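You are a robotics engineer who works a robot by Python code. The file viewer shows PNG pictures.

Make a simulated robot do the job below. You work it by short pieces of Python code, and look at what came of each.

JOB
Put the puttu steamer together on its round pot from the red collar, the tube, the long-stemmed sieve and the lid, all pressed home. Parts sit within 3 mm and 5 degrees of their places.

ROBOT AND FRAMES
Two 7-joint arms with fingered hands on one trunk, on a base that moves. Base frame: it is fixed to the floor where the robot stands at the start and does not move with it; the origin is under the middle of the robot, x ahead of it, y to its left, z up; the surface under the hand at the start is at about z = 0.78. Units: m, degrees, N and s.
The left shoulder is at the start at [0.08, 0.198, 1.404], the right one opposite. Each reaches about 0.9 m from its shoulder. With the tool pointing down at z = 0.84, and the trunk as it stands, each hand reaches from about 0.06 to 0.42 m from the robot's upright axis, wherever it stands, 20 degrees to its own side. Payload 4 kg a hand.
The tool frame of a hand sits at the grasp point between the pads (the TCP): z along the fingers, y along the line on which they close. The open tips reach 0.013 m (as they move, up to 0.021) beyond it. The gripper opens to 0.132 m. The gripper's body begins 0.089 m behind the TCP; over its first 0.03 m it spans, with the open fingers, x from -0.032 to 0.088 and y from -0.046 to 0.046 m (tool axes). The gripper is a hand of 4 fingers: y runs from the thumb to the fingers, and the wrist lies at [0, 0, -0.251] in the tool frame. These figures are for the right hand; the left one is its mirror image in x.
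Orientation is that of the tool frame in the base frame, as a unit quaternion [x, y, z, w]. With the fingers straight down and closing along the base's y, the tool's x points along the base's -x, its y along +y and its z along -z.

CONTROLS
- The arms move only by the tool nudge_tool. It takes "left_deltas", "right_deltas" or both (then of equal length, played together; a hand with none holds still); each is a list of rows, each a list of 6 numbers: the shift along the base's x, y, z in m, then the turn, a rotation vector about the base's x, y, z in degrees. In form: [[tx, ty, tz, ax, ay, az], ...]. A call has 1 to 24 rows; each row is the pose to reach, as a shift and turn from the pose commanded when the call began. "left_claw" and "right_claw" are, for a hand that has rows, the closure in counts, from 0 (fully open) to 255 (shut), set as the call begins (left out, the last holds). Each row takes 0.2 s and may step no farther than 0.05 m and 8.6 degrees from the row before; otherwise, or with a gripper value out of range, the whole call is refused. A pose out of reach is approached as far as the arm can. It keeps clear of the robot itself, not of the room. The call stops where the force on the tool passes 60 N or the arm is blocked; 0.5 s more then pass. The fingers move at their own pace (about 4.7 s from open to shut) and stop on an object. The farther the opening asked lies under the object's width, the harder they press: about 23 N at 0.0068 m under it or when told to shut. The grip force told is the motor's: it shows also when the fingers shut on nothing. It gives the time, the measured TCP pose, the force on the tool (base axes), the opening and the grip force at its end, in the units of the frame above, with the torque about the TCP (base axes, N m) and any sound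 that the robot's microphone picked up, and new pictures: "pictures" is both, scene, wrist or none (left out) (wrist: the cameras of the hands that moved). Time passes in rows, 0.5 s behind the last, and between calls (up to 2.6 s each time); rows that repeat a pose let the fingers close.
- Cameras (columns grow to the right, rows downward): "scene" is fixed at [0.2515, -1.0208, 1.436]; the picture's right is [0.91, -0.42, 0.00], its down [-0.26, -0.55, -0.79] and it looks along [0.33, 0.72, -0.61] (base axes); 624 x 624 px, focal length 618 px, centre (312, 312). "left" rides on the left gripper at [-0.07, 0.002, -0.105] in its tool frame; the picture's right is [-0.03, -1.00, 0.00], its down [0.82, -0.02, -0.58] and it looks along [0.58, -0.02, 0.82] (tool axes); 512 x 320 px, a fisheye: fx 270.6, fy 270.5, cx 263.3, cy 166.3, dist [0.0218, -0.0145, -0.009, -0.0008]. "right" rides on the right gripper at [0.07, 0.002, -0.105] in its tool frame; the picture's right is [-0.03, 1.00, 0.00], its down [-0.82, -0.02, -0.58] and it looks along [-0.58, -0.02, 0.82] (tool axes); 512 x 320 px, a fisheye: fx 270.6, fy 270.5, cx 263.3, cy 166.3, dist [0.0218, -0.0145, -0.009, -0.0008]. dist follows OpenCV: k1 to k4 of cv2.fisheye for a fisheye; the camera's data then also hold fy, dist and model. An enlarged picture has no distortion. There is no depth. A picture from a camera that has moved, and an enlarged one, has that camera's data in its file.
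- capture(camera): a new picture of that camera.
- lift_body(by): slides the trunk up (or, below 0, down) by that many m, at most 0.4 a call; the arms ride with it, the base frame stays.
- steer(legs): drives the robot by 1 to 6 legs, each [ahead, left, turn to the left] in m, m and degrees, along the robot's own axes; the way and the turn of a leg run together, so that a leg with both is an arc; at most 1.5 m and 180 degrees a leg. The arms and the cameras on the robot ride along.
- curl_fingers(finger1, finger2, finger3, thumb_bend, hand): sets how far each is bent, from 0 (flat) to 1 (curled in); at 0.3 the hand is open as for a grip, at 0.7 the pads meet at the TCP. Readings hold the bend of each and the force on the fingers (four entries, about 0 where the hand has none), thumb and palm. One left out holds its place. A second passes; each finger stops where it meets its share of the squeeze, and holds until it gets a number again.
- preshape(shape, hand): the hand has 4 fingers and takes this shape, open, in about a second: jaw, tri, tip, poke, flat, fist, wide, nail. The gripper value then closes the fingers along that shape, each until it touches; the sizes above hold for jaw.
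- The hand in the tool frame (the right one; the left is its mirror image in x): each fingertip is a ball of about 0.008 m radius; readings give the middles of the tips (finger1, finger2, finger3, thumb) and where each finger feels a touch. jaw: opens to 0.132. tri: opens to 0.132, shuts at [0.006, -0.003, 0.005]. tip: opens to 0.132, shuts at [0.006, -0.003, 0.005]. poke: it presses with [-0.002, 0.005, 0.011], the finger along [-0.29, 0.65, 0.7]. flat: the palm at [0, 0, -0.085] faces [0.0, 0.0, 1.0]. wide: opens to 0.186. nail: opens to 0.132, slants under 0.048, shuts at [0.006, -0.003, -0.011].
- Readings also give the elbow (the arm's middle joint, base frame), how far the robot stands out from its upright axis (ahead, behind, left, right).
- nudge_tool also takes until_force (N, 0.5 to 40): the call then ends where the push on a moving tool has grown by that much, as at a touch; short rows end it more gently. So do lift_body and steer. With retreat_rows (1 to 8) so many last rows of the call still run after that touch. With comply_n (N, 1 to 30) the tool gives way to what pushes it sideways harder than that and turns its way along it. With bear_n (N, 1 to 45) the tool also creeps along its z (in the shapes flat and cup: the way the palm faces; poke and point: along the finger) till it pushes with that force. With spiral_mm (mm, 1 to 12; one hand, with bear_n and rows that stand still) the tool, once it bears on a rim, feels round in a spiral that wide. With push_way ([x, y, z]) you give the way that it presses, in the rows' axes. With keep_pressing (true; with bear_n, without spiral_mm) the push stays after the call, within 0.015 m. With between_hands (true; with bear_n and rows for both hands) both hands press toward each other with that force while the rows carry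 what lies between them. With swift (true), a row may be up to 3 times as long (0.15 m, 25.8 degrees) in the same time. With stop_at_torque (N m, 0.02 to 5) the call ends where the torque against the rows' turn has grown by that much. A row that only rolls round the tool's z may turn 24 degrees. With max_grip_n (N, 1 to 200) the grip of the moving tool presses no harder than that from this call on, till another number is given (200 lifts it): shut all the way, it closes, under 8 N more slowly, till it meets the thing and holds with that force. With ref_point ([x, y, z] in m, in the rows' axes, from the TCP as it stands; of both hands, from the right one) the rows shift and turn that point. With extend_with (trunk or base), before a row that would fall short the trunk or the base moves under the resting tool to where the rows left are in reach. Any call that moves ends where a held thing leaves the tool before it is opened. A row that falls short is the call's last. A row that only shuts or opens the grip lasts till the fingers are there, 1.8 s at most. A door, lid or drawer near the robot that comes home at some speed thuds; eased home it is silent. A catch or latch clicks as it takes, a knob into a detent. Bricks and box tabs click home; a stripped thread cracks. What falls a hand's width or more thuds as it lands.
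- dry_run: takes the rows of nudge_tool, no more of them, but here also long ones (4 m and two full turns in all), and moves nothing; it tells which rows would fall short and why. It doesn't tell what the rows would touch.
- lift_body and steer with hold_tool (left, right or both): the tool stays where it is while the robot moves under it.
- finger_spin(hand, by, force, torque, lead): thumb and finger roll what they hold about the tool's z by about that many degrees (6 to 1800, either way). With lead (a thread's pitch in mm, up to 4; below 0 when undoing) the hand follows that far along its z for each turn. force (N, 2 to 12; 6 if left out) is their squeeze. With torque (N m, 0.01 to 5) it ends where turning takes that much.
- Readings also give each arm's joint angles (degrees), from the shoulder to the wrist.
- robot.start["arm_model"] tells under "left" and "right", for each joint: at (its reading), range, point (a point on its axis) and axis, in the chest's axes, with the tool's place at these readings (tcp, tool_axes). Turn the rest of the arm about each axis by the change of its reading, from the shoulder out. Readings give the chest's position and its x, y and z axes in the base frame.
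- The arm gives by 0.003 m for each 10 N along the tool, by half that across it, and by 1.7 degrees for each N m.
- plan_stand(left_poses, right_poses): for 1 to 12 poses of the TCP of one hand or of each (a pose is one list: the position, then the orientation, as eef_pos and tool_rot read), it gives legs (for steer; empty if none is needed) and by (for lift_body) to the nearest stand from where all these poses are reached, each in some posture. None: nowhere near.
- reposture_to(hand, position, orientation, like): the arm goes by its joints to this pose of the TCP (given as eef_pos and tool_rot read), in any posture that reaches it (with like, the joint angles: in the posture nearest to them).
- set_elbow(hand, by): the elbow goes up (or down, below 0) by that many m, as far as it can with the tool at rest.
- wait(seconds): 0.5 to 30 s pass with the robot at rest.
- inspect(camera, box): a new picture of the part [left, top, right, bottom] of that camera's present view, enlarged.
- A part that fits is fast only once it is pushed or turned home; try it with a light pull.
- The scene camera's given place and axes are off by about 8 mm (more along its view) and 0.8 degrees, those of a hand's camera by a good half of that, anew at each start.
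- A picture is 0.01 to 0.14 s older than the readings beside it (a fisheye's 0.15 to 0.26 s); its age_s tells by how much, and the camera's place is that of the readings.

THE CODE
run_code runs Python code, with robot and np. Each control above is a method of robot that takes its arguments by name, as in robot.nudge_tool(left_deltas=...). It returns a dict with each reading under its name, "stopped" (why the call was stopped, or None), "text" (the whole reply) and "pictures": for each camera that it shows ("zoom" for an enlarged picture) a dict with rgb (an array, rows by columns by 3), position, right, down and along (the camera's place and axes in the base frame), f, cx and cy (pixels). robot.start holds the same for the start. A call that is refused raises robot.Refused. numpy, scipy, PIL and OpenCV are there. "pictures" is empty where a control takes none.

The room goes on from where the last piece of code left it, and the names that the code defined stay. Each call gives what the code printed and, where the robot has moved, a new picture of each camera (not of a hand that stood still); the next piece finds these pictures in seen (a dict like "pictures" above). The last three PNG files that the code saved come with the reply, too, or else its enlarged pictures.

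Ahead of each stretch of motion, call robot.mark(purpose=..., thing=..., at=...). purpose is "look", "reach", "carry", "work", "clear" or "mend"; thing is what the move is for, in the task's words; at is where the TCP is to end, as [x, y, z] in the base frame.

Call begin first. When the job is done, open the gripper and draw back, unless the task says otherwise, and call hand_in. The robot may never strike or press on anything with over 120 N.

Request:
begin()

```text
The code runs in /workdir/runs/start0.
clock: 0.0
left_eef_pos: [0.4582, -0.0498, 1.0228]
left_tool_rot: [0.0, 1.0, 0.0, 0.0]
left_wrist_force: [0.5, -0.2, -0.9]
left_wrist_torque: [0.0, 0.01, -0.04]
left_finger_gap: 0.1319
left_finger_force: 0.2
left_shape: jaw
left_bend: [0.3, 0.3, 0.3, 0.3]
left_finger forces: [0.0, 0.1, 0.0, 0.0, 0.0, 0.0]
left_fingertips: [[-0.0184, 0.0741, 0.0049], [0.0183, 0.074, 0.0042], [0.0179, -0.0741, 0.0056], [-0.0176, -0.0737, 0.0052]]
left_joint angles: [-33.3, 1.8, 52.1, 64.1, 106.4, 163.2, -130.3]
left_elbow: [0.2159, 0.109, 1.1669]
right_eef_pos: [0.3376, -0.4086, 1.0501]
right_tool_rot: [0.0, 1.0, 0.002, -0.001]
right_wrist_force: [-0.1, 1.0, 0.6]
right_wrist_torque: [-0.01, 0.0, 0.01]
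right_finger_gap: 0.1316
right_finger_force: 0.0
right_shape: jaw
right_bend: [0.3, 0.3, 0.3, 0.3]
right_finger forces: [0.0, 0.1, 0.0, 0.0, 0.0, 0.0]
right_fingertips: [[0.0176, 0.074, 0.0054], [-0.0181, 0.0735, 0.0048], [-0.0183, -0.0736, 0.0048], [0.0171, -0.0739, 0.0049]]
right_joint angles: [39.3, -40.0, 89.8, 67.6, 108.3, 161.2, -21.0]
right_elbow: [0.1142, -0.2256, 1.1973]
trunk travel left (down, up): [-0.813, 0.027]
robot x, y, heading: [0.0011, -0.0003, -0.0]
stands out: [0.551, 0.275, 0.29, 0.491]
chest position: [0.0012, -0.0015, 1.4041]
chest axes: [[1.0, 0.0, -0.0016], [0.0, 1.0, 0.0011], [0.0016, -0.0011, 1.0]]
at 0 s; pictures: scene, right, left
```

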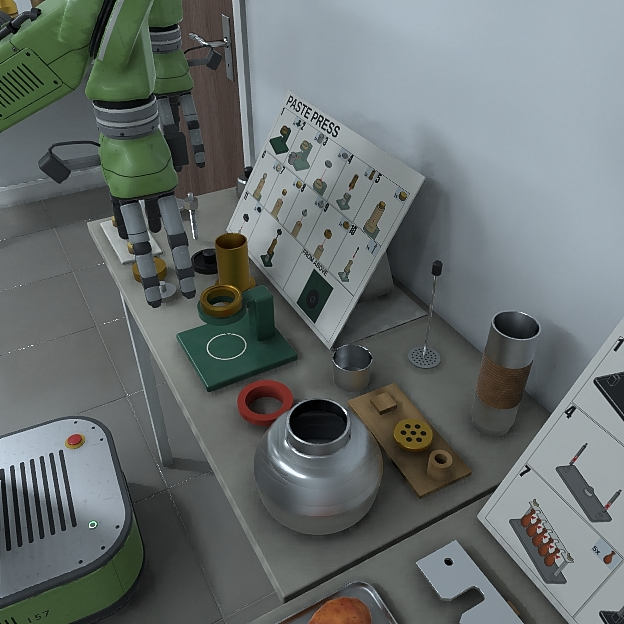

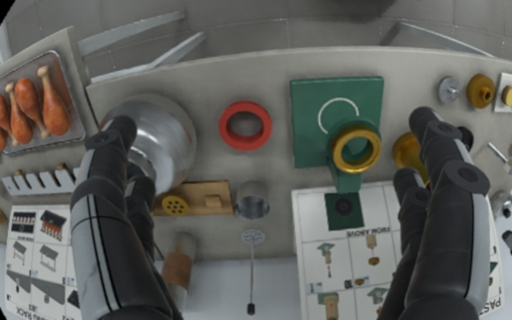

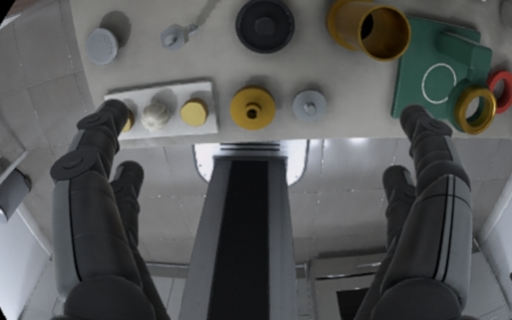

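```python
import numpy as np, cv2
from PIL import Image
print(robot.start.keys())
for k,v in robot.start['pictures'].items():
    print(k,{a:(b if a!='rgb' else b.shape) for a,b in v.items()})
print(robot.start['arm_model'])
r1=robot.inspect(camera='scene',box=[230,330,410,540])
r2=robot.inspect(camera='scene',box=[380,240,580,450])
r3=robot.inspect(camera='right',box=[90,80,300,320])
for r in (r1,r2,r3):
    print({a:(b if a!='rgb' else b.shape) for a,b in r['pictures']['zoom'].items()})
```

```text
dict_keys(['stopped', 'text', 'clock', 'left_eef_pos', 'left_tool_rot', 'left_wrist_force', 'left_wrist_torque', 'left_finger_gap', 'left_finger_force', 'left_shape', 'left_bend', 'left_finger forces', 'left_fingertips', 'left_joint angles', 'left_elbow', 'right_eef_pos', 'right_tool_rot', 'right_wrist_force', 'right_wrist_torque', 'right_finger_gap', 'right_finger_force', 'right_shape', 'right_bend', 'right_finger forces', 'right_fingertips', 'right_joint angles', 'right_elbow', 'trunk travel left (down, up)', 'robot x, y, heading', 'stands out', 'chest position', 'chest axes', 'pictures', 'arm_model'])
scene {'position': array([ 0.2515, -1.0208,  1.436 ]), 'right': array([ 0.908 , -0.4189,  0.    ]), 'down': array([-0.2552, -0.5533, -0.7929]), 'along': array([ 0.3321,  0.72  , -0.6094]), 'f': 618.5, 'cx': 312.0, 'cy': 312.0, 'age_s': 0.116, 'rgb': (624, 624, 3)}
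right {'position': array([ 0.2685, -0.4071,  1.1556]), 'right': array([0.0262, 0.9997, 0.    ]), 'down': array([ 0.8178, -0.0214,  0.5751]), 'along': array([ 0.5749, -0.015 , -0.8181]), 'f': 270.6, 'cx': 263.3, 'cy': 166.3, 'fy': 270.5, 'dist': array([ 0.0218, -0.0145, -0.009 , -0.0008]), 'model': 'fisheye', 'age_s': 0.191, 'rgb': (320, 512, 3)}
left {'position': array([ 0.5258, -0.0484,  1.1295]), 'right': array([ 2.610e-02, -9.997e-01,  2.000e-04]), 'down': array([-0.8162, -0.0211,  0.5774]), 'along': array([-0.5773, -0.0152, -0.8165]), 'f': 270.6, 'cx': 263.3, 'cy': 166.3, 'fy': 270.5, 'dist': array([ 0.0218, -0.0145, -0.009 , -0.0008]), 'model': 'fisheye', 'age_s': 0.221, 'rgb': (320, 512, 3)}
{'left': {'at': [-33.35, 1.81, 52.07, 64.06, 106.39, 163.25, -130.25], 'range': [[-107.0, 107.0], [-66.0, 124.0], [-26.0, 95.0], [2.0, 147.0], [-164.0, 164.0], [-164.0, 164.0], [-172.0, 172.0]], 'point': [[0.0776, 0.1991, 0.1001], [0.0778, 0.199, 0.0001], [0.0825, 0.1959, -0.1678], [0.2136, 0.1096, -0.2374], [0.2998, 0.0529, -0.2233], [0.4527, -0.0478, -0.1257], [0.4529, -0.0478, -0.1957]], 'axis': [[-0.0016, 0.0011, 1.0], [-0.5497, -0.8353, 0.0], [-0.5497, -0.8353, 0.0], [-0.5497, -0.8353, 0.0], [-0.7373, 0.4852, -0.4702], [-0.5607, 0.6615, 0.498], [-0.0024, 0.0012, 1.0]], 'slides': [False, False, False, False, False, False, False], 'tcp': [0.4533, -0.0481, -0.3771], 'tool_axes': [[-1.0, -0.0001, -0.0024], [-0.0001, 1.0, -0.0012], [0.0024, -0.0012, -1.0]]}, 'right': {'at': [39.31, -39.99, 89.81, 67.59, 108.3, 161.24, -21.02], 'range': [[-107.0, 107.0], [-66.0, 124.0], [-26.0, 95.0], [2.0, 147.0], [-164.0, 164.0], [-164.0, 164.0], [-172.0, 172.0]], 'point': [[0.0776, -0.1959, 0.1005], [0.0778, -0.196, 0.0005], [-0.0055, -0.1278, -0.1284], [0.1119, -0.2239, -0.2089], [0.1917, -0.2893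, -0.1958], [0.3341, -0.4059, -0.0999], [0.3343, -0.406, -0.1699]], 'axis': [[0.0016, -0.0011, -1.0], [-0.6335, -0.7737, -0.0002], [-0.6335, -0.7737, -0.0002], [-0.6335, -0.7737, -0.0002], [0.6862, -0.5619, 0.462], [0.8094, -0.3112, -0.498], [0.0022, -0.0012, -1.0]], 'slides': [False, False, False, False, False, False, False], 'tcp': [0.3347, -0.4062, -0.3513], 'tool_axes': [[-1.0, 0.0, -0.0022], [0.0, 1.0, -0.0012], [0.0022, -0.0012, -1.0]]}}
{'position': array([ 0.2515, -1.0208,  1.436 ]), 'right': array([ 0.908 , -0.4189,  0.    ]), 'down': array([-0.2552, -0.5533, -0.7929]), 'along': array([ 0.3321,  0.72  , -0.6094]), 'f': 1837.9, 'cx': 288.2, 'cy': -53.5, 'age_s': 0.116, 'rgb': (624, 624, 3)}
{'position': array([ 0.2515, -1.0208,  1.436 ]), 'right': array([ 0.908 , -0.4189,  0.    ]), 'down': array([-0.2552, -0.5533, -0.7929]), 'along': array([ 0.3321,  0.72  , -0.6094]), 'f': 1837.9, 'cx': -187.2, 'cy': 213.9, 'age_s': 0.116, 'rgb': (624, 624, 3)}
{'position': array([ 0.2685, -0.4071,  1.1556]), 'right': array([0.0262, 0.9997, 0.    ]), 'down': array([ 0.8178, -0.0214,  0.5751]), 'along': array([ 0.5749, -0.015 , -0.8181]), 'f': 447.7, 'cx': 413.2, 'cy': 171.9, 'age_s': 0.191, 'rgb': (512, 512, 3)}
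at 0 s; pictures: 002_zoom.png, 003_zoom.png, 004_zoom.png
```

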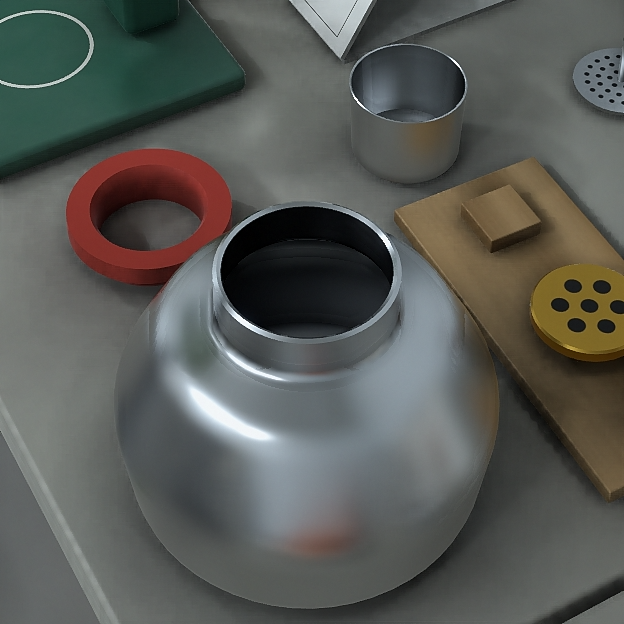

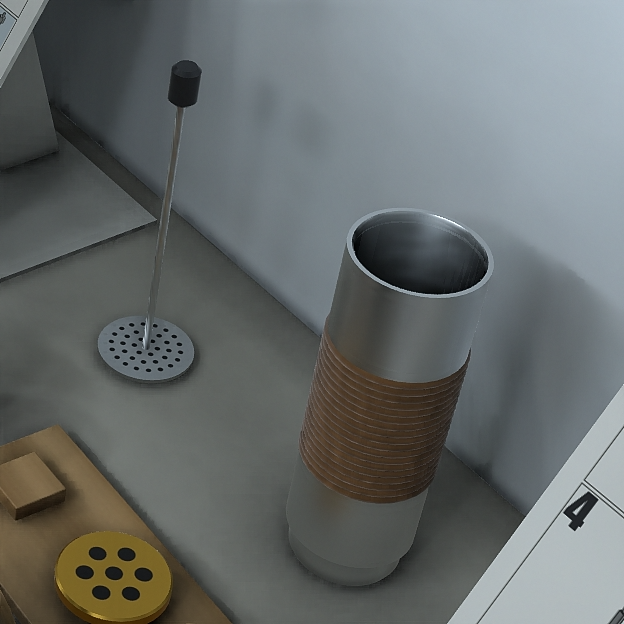

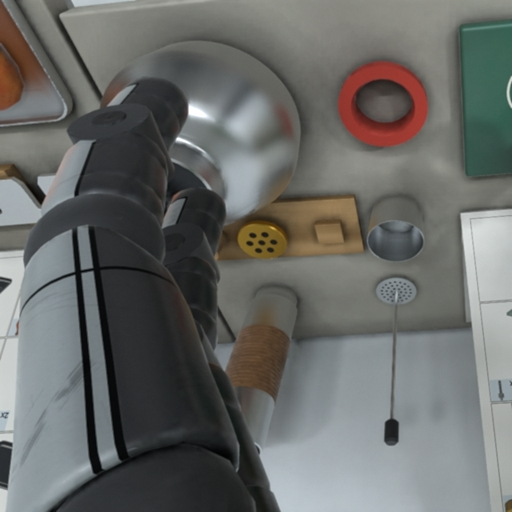

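```python
Z={}
def zoom(cam,box,name=None):
    r=robot.inspect(camera=cam,box=box)
    p=r['pictures']['zoom']
    if name: Z[name]=p
    return p
zoom('scene',[300,315,404,419],'s_cup')
zoom('scene',[90,150,290,350],'s_left')
zoom('left',[60,0,380,200],'l_all')
```

```text
at 0 s; pictures: 005_zoom.png, 006_zoom.png, 007_zoom.png
```

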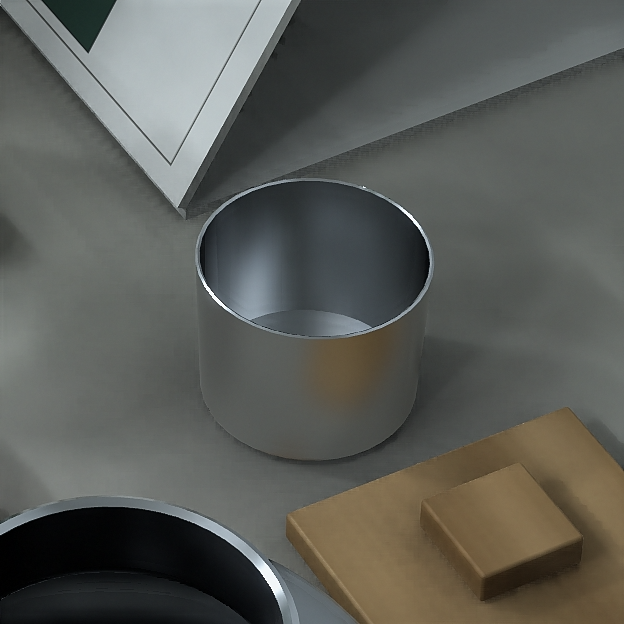

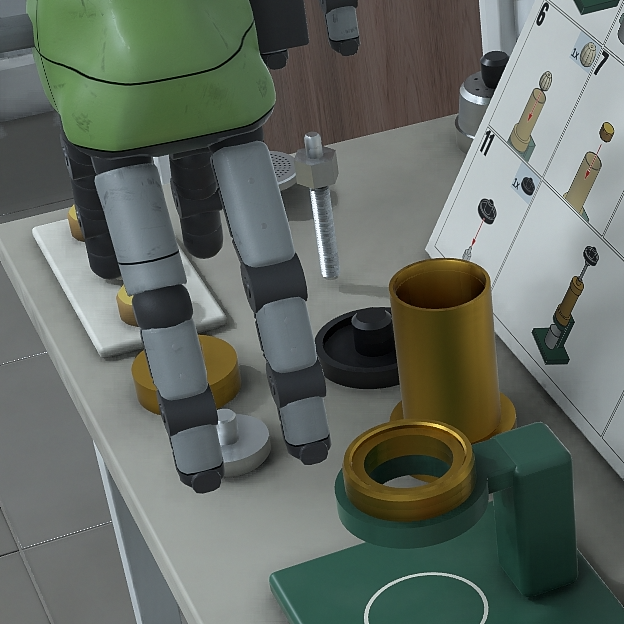

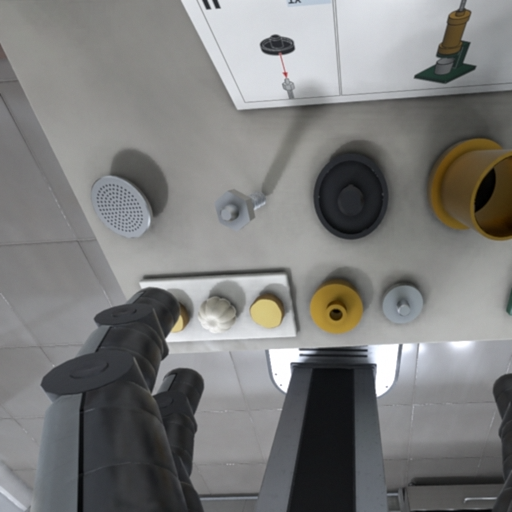

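```python
zoom('right',[210,165,300,255],'r_cup')
zoom('right',[205,85,285,165],'r_collar')
zoom('right',[392,50,512,260],'r_left')
```

```text
at 0 s; pictures: 008_zoom.png, 009_zoom.png, 010_zoom.png
```

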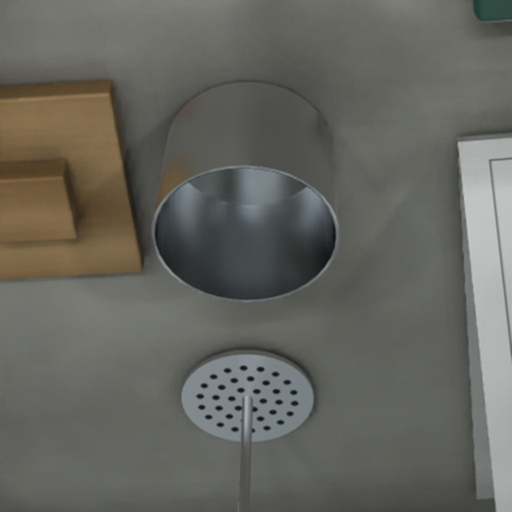

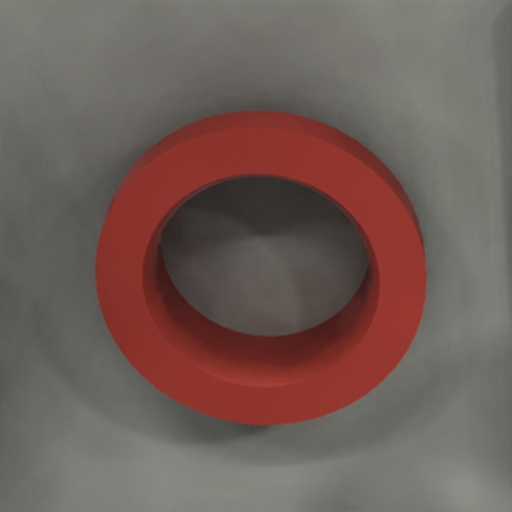

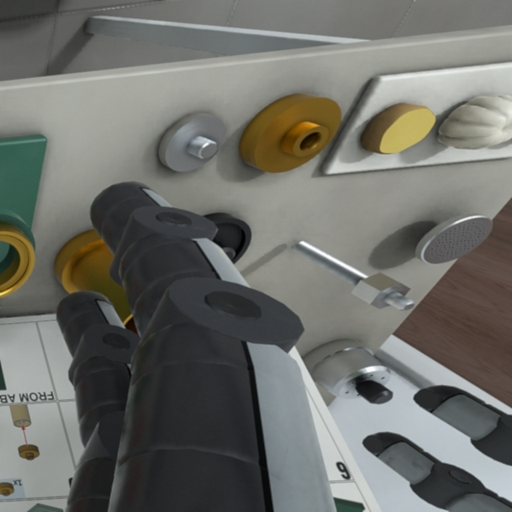

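```python
zoom('right',[470,175,512,250],'r_lid')
zoom('scene',[215,150,275,210],'s_lid')
zoom('left',[0,0,200,100],'l_lid')
```

```text
at 0 s; pictures: 011_zoom.png, 012_zoom.png, 013_zoom.png
```

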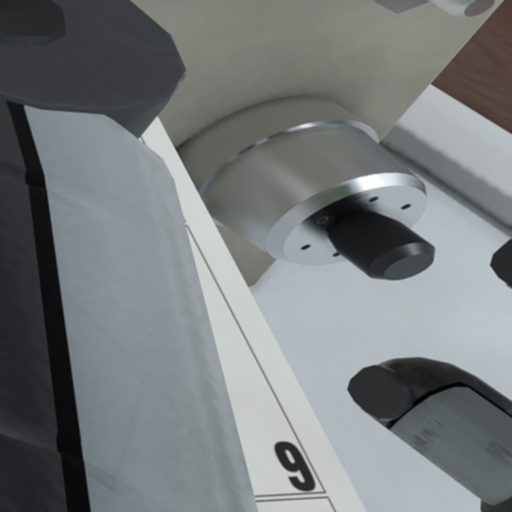

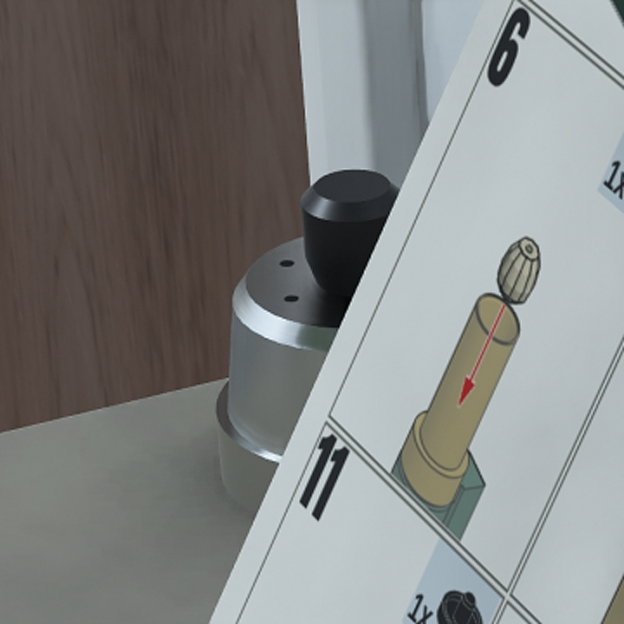

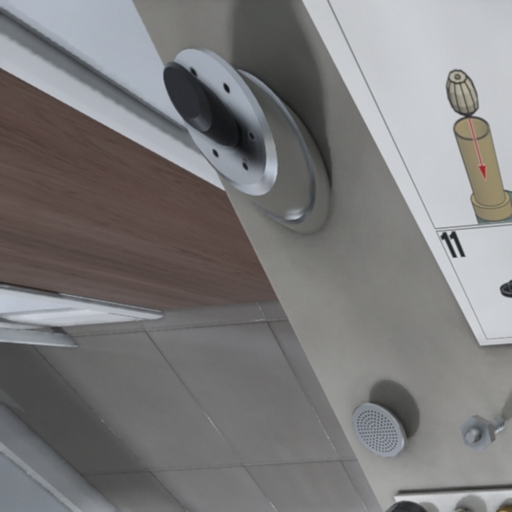

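```python
from scipy.spatial.transform import Rotation as Rot
from scipy.optimize import least_squares
def ray(p,u,v):
    if p.get('model')=='fisheye':
        K=np.array([[p['f'],0,p['cx']],[0,p['fy'],p['cy']],[0,0,1]])
        xy=cv2.fisheye.undistortPoints(np.array([[[u,v]]],float),K,np.array(p['dist'],float).reshape(4,1))[0,0]
    else:
        xy=np.array([(u-p['cx'])/p['f'],(v-p['cy'])/p['f']])
    d=xy[0]*p['right']+xy[1]*p['down']+p['along']
    return np.array(p['position'],float),d/np.linalg.norm(d)
def proj(p,X):
    X=np.atleast_2d(X)-p['position']
    c=np.stack([X@p['right'],X@p['down'],X@p['along']],1)
    if p.get('model')=='fisheye':
        r=np.hypot(c[:,0],c[:,1]); th=np.arctan2(r,c[:,2]); k=p['dist']
        td=th*(1+k[0]*th**2+k[1]*th**4+k[2]*th**6+k[3]*th**8)
        s=td/np.maximum(r,1e-9)
        return np.stack([p['cx']+p['f']*c[:,0]*s,p['cy']+p['fy']*c[:,1]*s],1)
    return np.stack([p['cx']+p['f']*c[:,0]/c[:,2],p['cy']+p['f']*c[:,1]/c[:,2]],1)
def onz(p,u,v,z):
    o,d=ray(p,u,v); return o+d*(z-o[2])/d[2]
def tri(*obs):
    A=np.zeros((3,3));b=np.zeros(3);R=[]
    for p,u,v in obs:
        o,d=ray(p,u,v);M=np.eye(3)-np.outer(d,d);A+=M;b+=M@o;R.append((o,M))
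    X=np.linalg.solve(A,b)
    return X.round(4),[round(float(np.linalg.norm(M@(X-o))),4) for o,M in R]
Z['s_pot']=r1['pictures']['zoom'];Z['s_tube']=r2['pictures']['zoom'];Z['r_all']=r3['pictures']['zoom']
for k in ['r_lid','l_lid','r_collar','r_cup']:
    print(k,{a:(b if a!='rgb' else b.shape) for a,b in Z[k].items()})
print('lid knob',tri((Z['r_lid'],408,266),(Z['s_lid'],351,186),(Z['l_lid'],183,95)))
print('collar',tri((Z['r_collar'],261,277),(Z['s_pot'],149,208)))
print('cup',tri((Z['r_cup'],246,233),(Z['s_cup'],315,258)))
print('sieve base',tri((Z['r_cup'],248,397),(Z['s_tube'],146,348)))
print('sieve top',tri((Z['r_all'],391,441),(Z['s_tube'],186,67)))
print('tube base',onz(Z['s_tube'],345,550,0.78),onz(Z['r_all'],276,300,0.78))
print('pot neck', onz(Z['s_pot'],307,271,0.92))
```

```text
r_lid {'position': array([ 0.2685, -0.4071,  1.1556]), 'right': array([0.0262, 0.9997, 0.    ]), 'down': array([ 0.8178, -0.0214,  0.5751]), 'along': array([ 0.5749, -0.015 , -0.8181]), 'f': 1180.6, 'cx': -1121.4, 'cy': -42.9, 'age_s': 0.191, 'rgb': (512, 512, 3)}
l_lid {'position': array([ 0.5258, -0.0484,  1.1295]), 'right': array([ 2.610e-02, -9.997e-01,  2.000e-04]), 'down': array([-0.8162, -0.0211,  0.5774]), 'along': array([-0.5773, -0.0152, -0.8165]), 'f': 269.2, 'cx': 577.1, 'cy': 577.1, 'age_s': 0.221, 'rgb': (512, 512, 3)}
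r_collar {'position': array([ 0.2685, -0.4071,  1.1556]), 'right': array([0.0262, 0.9997, 0.    ]), 'down': array([ 0.8178, -0.0214,  0.5751]), 'along': array([ 0.5749, -0.015 , -0.8181]), 'f': 1655.7, 'cx': 373.5, 'cy': 519.7, 'age_s': 0.191, 'rgb': (512, 512, 3)}
r_cup {'position': array([ 0.2685, -0.4071,  1.1556]), 'right': array([0.0262, 0.9997, 0.    ]), 'down': array([ 0.8178, -0.0214,  0.5751]), 'along': array([ 0.5749, -0.015 , -0.8181]), 'f': 1469.2, 'cx': 303.6, 'cy': 6.8, 'age_s': 0.191, 'rgb': (512, 512, 3)}
lid knob (array([0.6485, 0.1729, 0.8584]), [0.0087, 0.0091, 0.0034])
collar (array([ 0.446 , -0.4375,  0.8083]), [0.0028, 0.0028])
cup (array([ 0.5863, -0.4321,  0.8289]), [0.0033, 0.0033])
sieve base (array([ 0.7111, -0.4385,  0.7882]), [0.0039, 0.0039])
sieve top (array([ 0.7119, -0.4378,  0.9629]), [0.0039, 0.0039])
tube base [ 0.7283357  -0.58817653  0.78      ] [ 0.72876632 -0.59530969  0.78      ]
pot neck [ 0.45553963 -0.59525579  0.92      ]
at 0 s; pictures: none, as the robot has not moved
```

```python
zoom('scene',[214,350,318,454],'s_collar')
zoom('scene',[268,375,372,479],'s_neck')
zoom('scene',[462,280,566,384],'s_ttop')
```

```text
at 0 s; pictures: 014_zoom.png, 015_zoom.png, 016_zoom.png
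```

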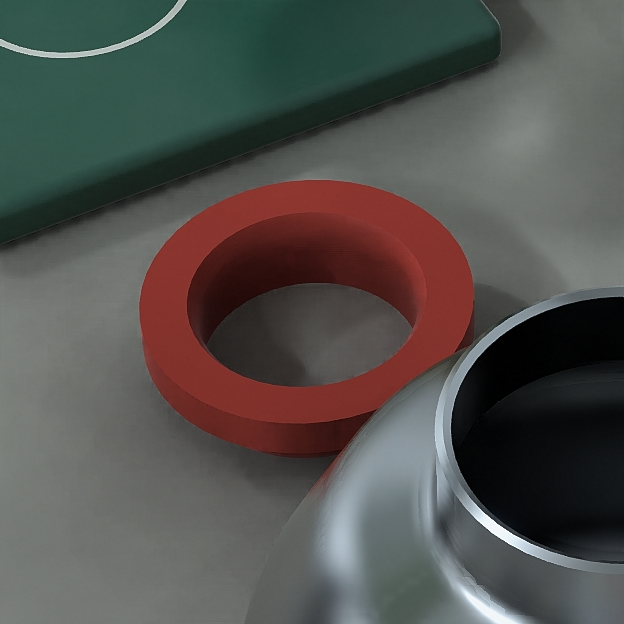

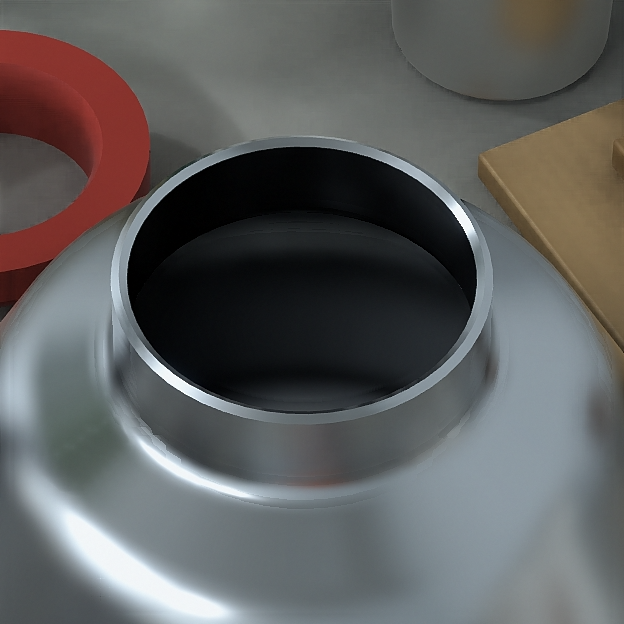

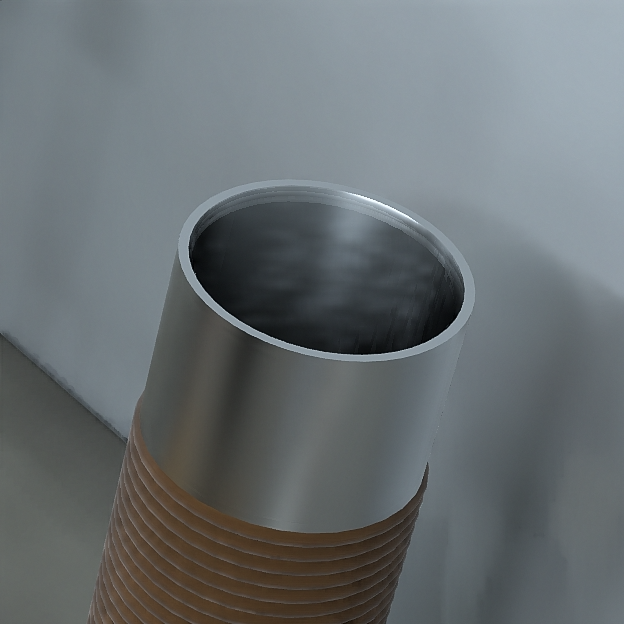

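```python
zoom('scene',[445,355,549,459],'s_tbot')
zoom('scene',[375,300,479,404],'s_sdisc')
zoom('scene',[385,240,489,344],'s_sknob')
```

```text
at 0 s; pictures: 017_zoom.png, 018_zoom.png, 019_zoom.png
```

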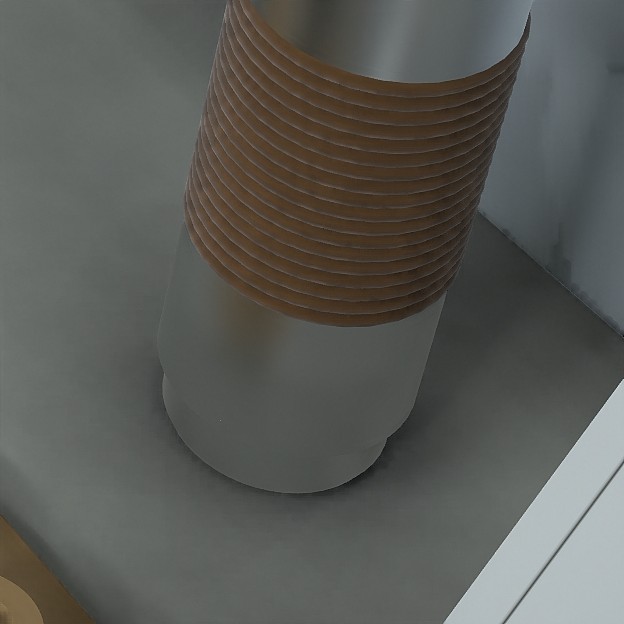

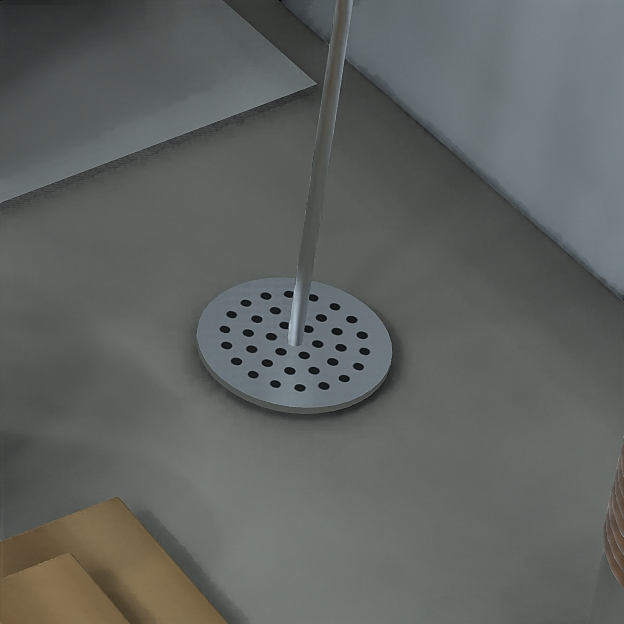

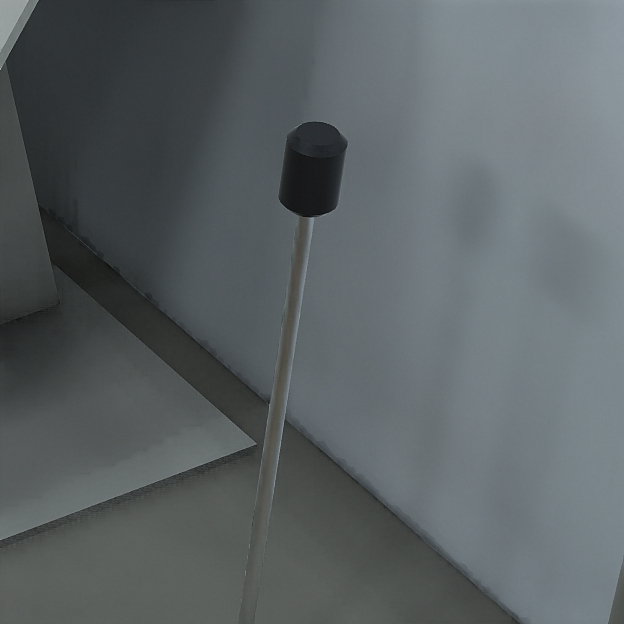

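```python
zoom('right',[135,225,230,320],'r_tube')
zoom('right',[205,222,300,320],'r_sieve')
zoom('right',[95,88,205,200],'r_pot')
```

```text
at 0 s; pictures: 020_zoom.png, 021_zoom.png, 022_zoom.png
```

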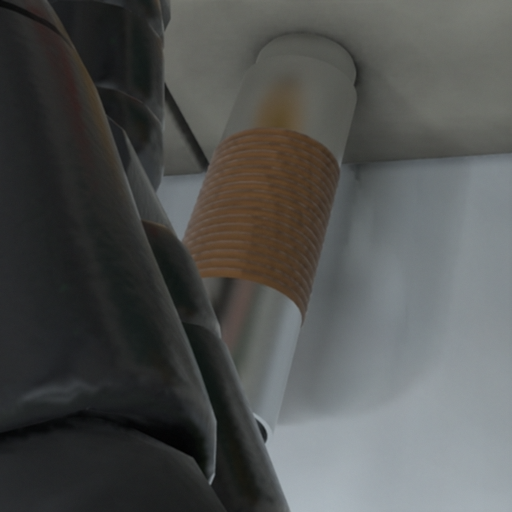

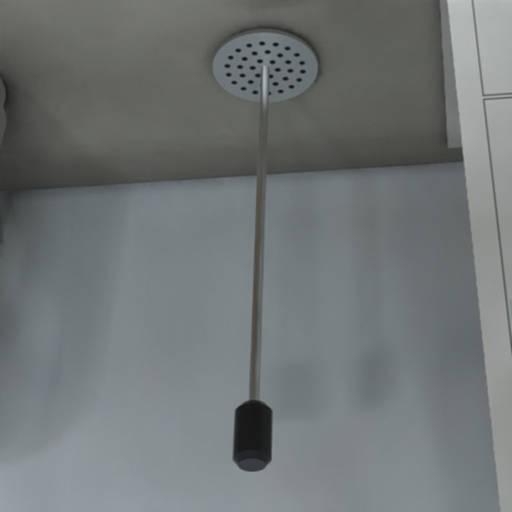

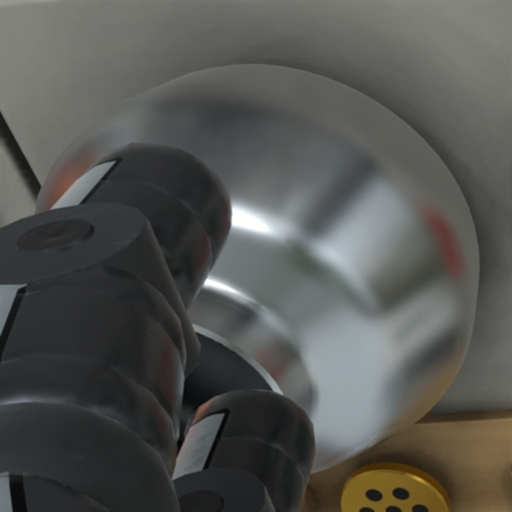

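```python
from scipy.ndimage import map_coordinates, gaussian_filter
def circ(c,r,n=None,t=None):
    if t is None: t=np.linspace(0,2*np.pi,180,endpoint=False)
    if n is None: n=np.array([0,0,1.])
    n=np.array(n,float)/np.linalg.norm(n)
    a=np.array([1.,0,0]);a=a-n*(a@n);a/=np.linalg.norm(a);b=np.cross(n,a)
    return np.array(c)+r*(np.outer(np.cos(t),a)+np.outer(np.sin(t),b))
def fitz(p,pts,z):
    P=np.array([onz(p,u,v,z)[:2] for u,v in pts])
    A=np.c_[2*P,np.ones(len(P))];s=np.linalg.lstsq(A,(P**2).sum(1),rcond=None)[0]
    x0=[s[0],s[1],np.sqrt(s[2]+s[0]**2+s[1]**2)]
    f=lambda x:np.hypot(P[:,0]-x[0],P[:,1]-x[1])-x[2]
    o=least_squares(f,x0,loss='soft_l1',f_scale=0.0002)
    return np.r_[o.x[:2],z],o.x[2],np.median(abs(o.fun))
def edges(p,c,r,w=4,n=None,t=None,sign=0,chan=None,thr=1.5,sig=1.0):
    img=p['rgb'].astype(float)
    g=img.mean(2) if chan is None else img@np.array(chan,float)
    g=gaussian_filter(g,sig)
    a=proj(p,circ(c,r,n,t));b=proj(p,circ(c,r*1.02,n,t))
    tt=(np.linspace(0,2*np.pi,180,endpoint=False) if t is None else t)
    tg=proj(p,circ(c,r,n,tt+0.01))-a
    nn=np.stack([tg[:,1],-tg[:,0]],1);nn/=np.linalg.norm(nn,axis=1)[:,None]
    nn*=np.sign(((b-a)*nn).sum(1))[:,None]
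    s=np.arange(-w,w+.01,.25);out=[]
    for q,d in zip(a,nn):
        P=q+np.outer(s,d)
        if P.min()<2 or P[:,0].max()>g.shape[1]-3 or P[:,1].max()>g.shape[0]-3: continue
        v=map_coordinates(g,[P[:,1]-.5,P[:,0]-.5],order=3,prefilter=False);dv=np.gradient(v,.25)
        e=abs(dv) if sign==0 else sign*dv
        i=e.argmax()
        if 0<i<len(s)-1 and e[i]>thr: out.append(P[i])
    return np.array(out)
def show(p,curves=(),pts=(),name='o.png',scale=1):
    im=cv2.resize(p['rgb'].copy(),None,fx=scale,fy=scale,interpolation=cv2.INTER_CUBIC)
    cols=[(0,255,0),(255,255,0),(0,255,255),(255,0,255),(255,128,0),(128,128,255)]
    for i,C in enumerate(curves):
        for u,v in proj(p,C)[::2]:
            if np.isfinite(u) and abs(u)<1e4 and abs(v)<1e4: cv2.circle(im,(int(u*scale),int(v*scale)),0,cols[i%6],-1)
    for u,v in pts: cv2.circle(im,(int(u*scale),int(v*scale)),1,(255,255,255),-1)
    Image.fromarray(im).save(name)
    return im
E={}
def ring(key,pk,pts,z,**kw):
    p=Z[pk];c,r,e=fitz(p,pts,z)
    for w in (4,2.5):
        q=edges(p,c,r,w=w,**kw);c,r,e=fitz(p,q,z)
    E[key]=(pk,q);print(key,c.round(4),'dia',round(2*r,4),'res',round(e,5),len(q));return c,r
red=[1,-.5,-.5]
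ring('collar_s','s_collar',[(140,305),(320,180),(474,297),(290,423),(180,385),(420,208)],0.807,chan=[1,0,0],thr=.8)
ring('collar_in_s','s_collar',[(187,302),(315,212),(427,295),(300,386)],0.807,chan=[1,0,0],thr=.5)
ring('collar_r','r_collar',[(96,272),(258,127),(427,280),(265,424),(140,372),(385,375)],0.807,chan=[1,0,0],thr=.5)
ring('neck_s','s_neck',[(111,280),(303,136),(493,275),(305,423),(160,376),(450,372)],0.92)
ring('neck_in_s','s_neck',[(127,277),(303,147),(477,275),(305,411),(170,365),(440,360)],0.92,sign=1)
ring('ttop_s','s_ttop',[(178,250),(290,180),(475,290),(360,361),(240,328),(420,216)],0.97)
ring('ttop_in_s','s_ttop',[(189,250),(290,186),(465,290),(360,354),(240,320),(420,224)],0.97)
ring('sd_s','s_sdisc',[(197,335),(280,277),(392,350),(305,407)],0.783)
ring('sd_r','r_cup',[(181,397),(248,353),(314,398),(248,441)],0.783)
ring('cup_s','s_cup',[(196,255),(312,178),(434,262),(315,338)],0.83)
ring('cup_r','r_cup',[(152,232),(246,165),(340,235),(246,301)],0.83)
print('tube foot',fitz(Z['s_tbot'],[(163,390),(178,437),(230,478),(295,493),(350,481),(385,445)],0.78))
print('tube foot r',fitz(Z['r_tube'],[(257,58),(275,38),(305,32),(335,42),(355,66)],0.78))
```

```text
collar_s [ 0.4496 -0.4337  0.807 ] dia 0.0791 res 0.00015 172
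collar_in_s [ 0.4495 -0.4338  0.807 ] dia 0.0564 res 0.00011 160
collar_r [ 0.4456 -0.438   0.807 ] dia 0.0774 res 4e-05 179
neck_s [ 0.4557 -0.5948  0.92  ] dia 0.0709 res 5e-05 162
neck_in_s [ 0.4559 -0.5944  0.92  ] dia 0.065 res 6e-05 127
ttop_s [ 0.7184 -0.5959  0.97  ] dia 0.058 res 0.00013 172
ttop_in_s [ 0.7183 -0.596   0.97  ] dia 0.0538 res 0.00011 180
sd_s [ 0.7196 -0.4295  0.783 ] dia 0.0512 res 9e-05 176
sd_r [ 0.7128 -0.4401  0.783 ] dia 0.0503 res 7e-05 179
cup_s [ 0.5893 -0.4298  0.83  ] dia 0.0566 res 0.00016 164
cup_r [ 0.582 -0.433  0.83 ] dia 0.0551 res 5e-05 166
tube foot (array([ 0.72992933, -0.5850136 ,  0.78      ]), np.float64(0.025649498228601814), np.float64(0.00014724753945942123))
tube foot r (array([ 0.72461481, -0.59400603,  0.78      ]), np.float64(0.02560828652198907), np.float64(8.188030532665924e-05))
at 0 s; pictures: none, as the robot has not moved
```

```python
zoom('scene',[170,270,305,405],'s_green')
zoom('right',[280,65,395,190],'r_green')
zoom('left',[385,10,512,140],'l_green')
```

```text
at 0 s; pictures: 023_zoom.png, 024_zoom.png, 025_zoom.png
```

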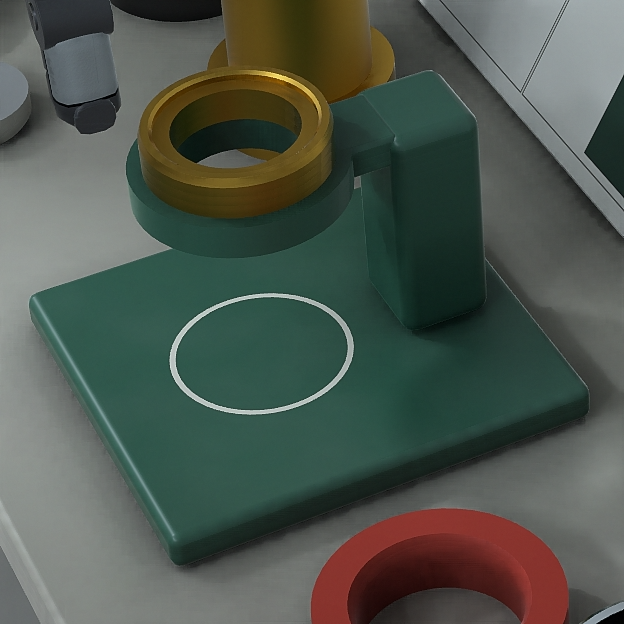

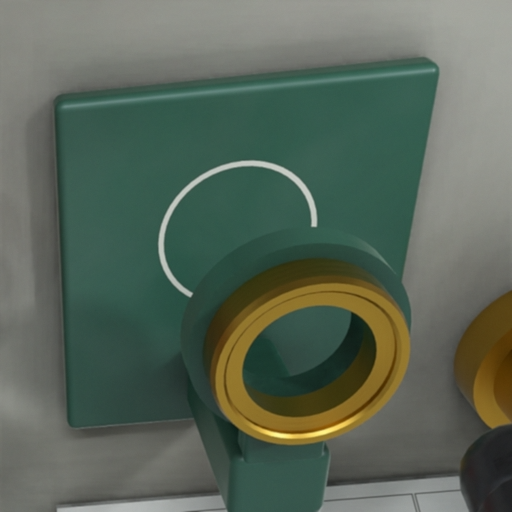

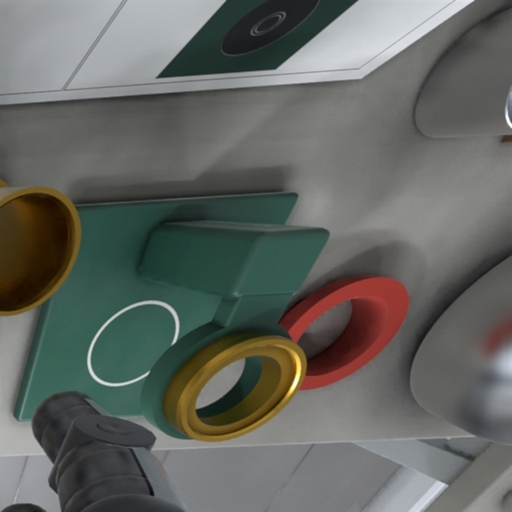

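```python
CAM={'s':np.zeros(6),'r':np.zeros(6),'l':np.zeros(6)}
def corr(p,d):
    Rm=np.stack([p['right'],p['down'],p['along']],1)
    U,_,Vt=np.linalg.svd(Rm);Rm=U@Vt
    R2=Rm@Rot.from_rotvec(d[3:]).as_matrix()
    q=dict(p);q['position']=p['position']+Rm@d[:3];q['right'],q['down'],q['along']=R2[:,0],R2[:,1],R2[:,2]
    return q
def C(k): return corr(Z[k],CAM[k[0]])
def rays(p,pts):
    pts=np.asarray(pts,float)
    if p.get('model')=='fisheye':
        K=np.array([[p['f'],0,p['cx']],[0,p['fy'],p['cy']],[0,0,1]])
        xy=cv2.fisheye.undistortPoints(pts[None],K,np.array(p['dist'],float).reshape(4,1))[0]
    else: xy=(pts-[p['cx'],p['cy']])/p['f']
    return np.outer(xy[:,0],p['right'])+np.outer(xy[:,1],p['down'])+p['along']
def circres(p,pts,c,r,n=np.array([0,0,1.])):
    # angular distance of rays from the circle (rad)
    d=rays(p,pts);d/=np.linalg.norm(d,axis=1)[:,None];o=p['position']
    s=((c-o)@n)/(d@n);P=o+d*s[:,None]-c;rho=np.linalg.norm(P,axis=1);u=P/rho[:,None]
    tg=np.cross(n,u);m=np.cross(tg,d);m/=np.linalg.norm(m,axis=1)[:,None]
    return (rho-r)*abs((u*m).sum(1))/abs(s)
ring('white_s','s_green',[(170,358),(270,293),(354,345),(250,415)],0.79,sign=-1,chan=[1,0,0],thr=10)
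ring('white_r','r_green',[(159,243),(250,160),(317,215),(185,294),(190,183)],0.79,sign=-1,chan=[1,0,0],thr=10)
ring('white_l','l_green',[(87,362),(155,299),(180,322),(112,386),(115,316)],0.79,sign=-1,chan=[1,0,0],thr=10)
ring('brass_s','s_green',[(169,131),(238,88),(301,122),(230,169)],0.88,chan=[1,0,0],thr=2)
ring('brass_r','r_green',[(243,372),(322,306),(377,348),(298,417)],0.88,chan=[1,0,0],thr=3,sign=1)
ring('collar_l','l_green',[(380,278),(410,303),(370,362),(312,389),(330,292)],0.807,chan=red,thr=5,sign=-1)
circles={'white':(['white_s','white_r','white_l'],[0.44,-0.29,0.79,0.031]),
 'brass':(['brass_s','brass_r'],[0.44,-0.29,0.88,0.02]),
 'collar':(['collar_s','collar_r'],[0.446,-0.438,0.807,0.039]),
 'sd':(['sd_s','sd_r'],[0.713,-0.44,0.783,0.025]),
 'cup':(['cup_s','cup_r'],[0.585,-0.43,0.83,0.028])}
points={'sknob':[('s_sknob',318,134),('r_sieve',252,464)],
 'lknob':[('r_lid',407,266),('s_lid',351,186),('l_lid',181,93)],
 'bolt':[('s_left',313,136),('l_all',228,213),('r_left',409,304)],
 'stub':[('s_left',225,414),('l_all',404,309),('r_left',208,151)],
 'board':[('s_cup',181,209),('l_green',361,68),('r_cup',458,142)]}
def BA(circles,points,verbose=True):
    x0=[*CAM['s'],*CAM['r'],*CAM['l']]
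    for k,(o,i) in circles.items(): x0+=list(i)
    for k,o in points.items(): x0+=list(tri(*[(C(a),u,v) for a,u,v in o])[0])
    def f(x,det=False):
        cam={'s':x[:6],'r':x[6:12],'l':x[12:18]};cache={}
        def P(k):
            if k not in cache: cache[k]=corr(Z[k],cam[k[0]])
            return cache[k]
        res=[x[:6]/np.r_[.005,.005,.009,[np.radians(.5)]*3],x[6:12]/np.r_[.003,.003,.004,[np.radians(.3)]*3],x[12:18]/np.r_[.003,.003,.004,[np.radians(.3)]*3]]
        j=18;out={}
        for k,(o,i) in circles.items():
            c=x[j:j+4];j+=4;out[k]=c
            for e in o:
                pk,q=E[e];rr=circres(P(pk),q,c[:3],c[3])
                if det: print('  ',e,'mrad',round(np.median(abs(rr))*1e3,2))
                rr=np.sign(rr)*np.sqrt(2*(np.sqrt(1+(rr/.0007)**2)-1))*.0007
                res.append(rr/.0004*np.sqrt(5/len(q)))
        for k,o in points.items():
            c=x[j:j+3];j+=3;out[k]=c
            for a,u,v in o:
                oo,d=ray(P(a),u,v);w=(c-oo)/np.linalg.norm(c-oo);rr=np.cross(w,d)
                if det: print('  ',k,a,'mrad',round(np.linalg.norm(rr)*1e3,2))
                res.append(rr/(.0007 if a[0]=='s' else .0014))
        return out if det else np.concatenate(res)
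    o=least_squares(f,np.array(x0),x_scale=.01)
    CAM['s'],CAM['r'],CAM['l']=o.x[:6],o.x[6:12],o.x[12:18]
    sd=np.sqrt(np.diag(np.linalg.inv(o.jac.T@o.jac)))
    out=f(o.x,True)
    for k in CAM: print(k,(CAM[k][:3]*1e3).round(1),np.degrees(CAM[k][3:]).round(2))
    j=18
    for k,v in out.items(): print(k,v.round(4),(sd[j:j+len(v)]*1e3).round(1));j+=len(v)
    return out
W=BA(circles,points)
```

```text
white_s [ 0.442 -0.282  0.79 ] dia 0.0638 res 0.00015 180
white_r [ 0.4388 -0.2971  0.79  ] dia 0.0631 res 1e-05 118
white_l [ 0.4409 -0.3105  0.79  ] dia 0.0636 res 0.00015 162
brass_s [ 0.4438 -0.2735  0.88  ] dia 0.0435 res 0.0001 174
brass_r [ 0.4431 -0.2942  0.88  ] dia 0.0433 res 3e-05 180
collar_l [ 0.4545 -0.4422  0.807 ] dia 0.0777 res 0.00018 136
   white_s mrad 0.13
   white_r mrad 0.11
   white_l mrad 0.17
   brass_s mrad 0.05
   brass_r mrad 0.05
   collar_s mrad 0.15
   collar_r mrad 0.09
   sd_s mrad 0.05
   sd_r mrad 0.07
   cup_s mrad 0.06
   cup_r mrad 0.16
   sknob s_sknob mrad 0.12
   sknob r_sieve mrad 0.26
   lknob r_lid mrad 1.69
   lknob s_lid mrad 0.29
   lknob l_lid mrad 1.04
   bolt s_left mrad 0.62
   bolt l_all mrad 1.27
   bolt r_left mrad 3.33
   stub s_left mrad 0.36
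   stub l_all mrad 0.81
   stub r_left mrad 1.1
   board s_cup mrad 1.27
   board l_green mrad 2.67
   board r_cup mrad 1.81
s [ 4.5 -3.1  3.2] [-0.74 -0.12  0.02]
r [-1.7 -0.4  2.5] [-0.21 -0.06  0.2 ]
l [-1.6  2.3  1.3] [ 0.05 -0.58 -0.11]
white [ 0.4389 -0.3008  0.7938  0.0311] [2.4 2.2 3.5 0.2]
brass [ 0.439  -0.3004  0.8886  0.0209] [2.3 2.2 3.  0.2]
collar [ 0.4496 -0.4403  0.8019  0.0391] [2.4 2.5 3.4 0.3]
sd [ 0.7132 -0.4429  0.7839  0.0251] [3.4 2.8 3.7 0.2]
cup [ 0.5892 -0.4359  0.8237  0.028 ] [2.8 2.6 3.4 0.2]
sknob [ 0.7133 -0.4423  0.96  ] [3.4 2.7 3. ]
lknob [0.6577 0.1882 0.8425] [4.  5.6 4.8]
bolt [0.4888 0.0402 0.8863] [2.6 3.3 3.4]
stub [ 0.3861 -0.1089  0.8067] [2.5 2.6 3.5]
board [ 0.5893 -0.366   0.7823] [2.8 2.5 3.6]
at 0 s; pictures: none, as the robot has not moved
```

```python
S0=robot.start['pictures'];Z['s_0']=S0['scene'];Z['r_0']=S0['right'];Z['l_0']=S0['left']
np.set_printoptions(precision=4,suppress=True,linewidth=160)
print('tube foot',fitz(C('s_tbot'),[(163,390),(178,437),(230,478),(295,493),(350,481),(385,445)],0.781))
print('tube foot r',fitz(C('r_tube'),[(257,58),(275,38),(305,32),(335,42),(355,66)],0.781))
for z in (0.95,0.955,0.96,0.965): print('ttop',fitz(C('s_ttop'),E['ttop_s'][1],z),fitz(C('s_ttop'),E['ttop_in_s'][1],z)[1])
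for z in (0.90,0.91,0.915,0.92,0.93):
    c,r,_=fitz(C('s_neck'),E['neck_in_s'][1],z)
    print('neck',c,r,fitz(C('s_neck'),E['neck_s'][1],z)[1],circres(C('r_pot'),[(199,333),(230,346),(255,366),(272,389)],c,r))
print('wall',onz(C('s_sdisc'),400,108,.78),onz(C('s_sdisc'),620,297,.78),onz(C('s_tbot'),620,337,.78),onz(C('r_sieve'),100,184,.78))
print('table front',onz(C('s_0'),88,222,.78),onz(C('s_0'),283,598,.78),'left edge',onz(C('s_0'),237,188,.78))
print('leg',onz(C('s_0'),167,467,0))
print('base',[onz(C('s_0'),u,v,.28) for u,v in [(80,417),(112,440),(136,510),(110,560)]])
print('board bot',onz(C('s_0'),331,349,.782),onz(C('s_0'),226,232,.782))
for z in (1.0,1.03,1.06): print('board top',onz(C('s_0'),424,178,z),onz(C('s_0'),289,91,z))
print('board2 bot',onz(C('s_0'),478,517,.782),[onz(C('s_0'),623,337,z) for z in (.95,1.0,1.03)])
zoom('scene',[0,330,300,624],'s_base')
zoom('left',[170,120,340,320],'l_base')
zoom('left',[20,0,90,40],'l_lid2')
```

```text
tube foot (array([ 0.7249, -0.5948,  0.781 ]), np.float64(0.02536791124059744), np.float64(0.00016474990604817621))
tube foot r (array([ 0.7241, -0.5961,  0.781 ]), np.float64(0.02546160250799082), np.float64(8.116151477231479e-05))
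ttop (array([ 0.7329, -0.5871,  0.95  ]), np.float64(0.02955333451030627), np.float64(3.832593659567826e-05)) 0.0273950019411437
ttop (array([ 0.728 , -0.5916,  0.955 ]), np.float64(0.02924959282439247), np.float64(3.7929676806724294e-05)) 0.027113419695222636
ttop (array([ 0.7232, -0.596 ,  0.96  ]), np.float64(0.02894585125690134), np.float64(3.7533495159738917e-05)) 0.02683183732838409
ttop (array([ 0.7183, -0.6004,  0.965 ]), np.float64(0.02864210980945962), np.float64(3.713739090035334e-05)) 0.026550254840600935
neck [ 0.4632 -0.5863  0.9   ] 0.033314880987732776 0.03621612779315393 [-0.0097 -0.0108 -0.0137 -0.0169]
neck [ 0.4594 -0.5944  0.91  ] 0.03269391014815824 0.035541266281552845 [0.0129 0.0174 0.0188 0.0185]
neck [ 0.4575 -0.5984  0.915 ] 0.032383424770903974 0.03520383307772099 [0.0271 0.0338 0.0368 0.0372]
neck [ 0.4555 -0.6024  0.92  ] 0.03207293942180696 0.034866398224151905 [0.043  0.0515 0.0557 0.0567]
neck [ 0.4517 -0.6105  0.93  ] 0.031451968807444976 0.03419152351518046 [0.0791 0.0906 0.0966 0.0983]
wall [ 0.7961 -0.3694  0.78  ] [ 0.8038 -0.4608  0.78  ] [ 0.814  -0.6104  0.78  ] [ 0.8073 -0.535   0.78  ]
table front [0.3038 0.2125 0.78  ] [ 0.3672 -0.7025  0.78  ] left edge [0.6394 0.2275 0.78  ]
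leg [0.3433 0.1619 0.    ]
base [array([0.1682, 0.1724, 0.28  ]), array([0.2268, 0.0649, 0.28  ]), array([ 0.2378, -0.1519,  0.28  ]), array([ 0.1658, -0.2453,  0.28  ])]
board bot [ 0.5906 -0.3636  0.782 ] [0.5534 0.0486 0.782 ]
board top [ 0.789  -0.2812  1.    ] [0.7543 0.1788 1.    ]
board top [ 0.7525 -0.3319  1.03  ] [0.7202 0.0965 1.03  ]
board top [ 0.7159 -0.3826  1.06  ] [0.686  0.0142 1.06  ]
board2 bot [ 0.6179 -0.71    0.782 ] [array([ 0.8344, -0.6598,  0.95  ]), array([ 0.7751, -0.6967,  1.    ]), array([ 0.7395, -0.7188,  1.03  ])]
at 0 s; pictures: 026_zoom.png, 027_zoom.png, 028_zoom.png
```

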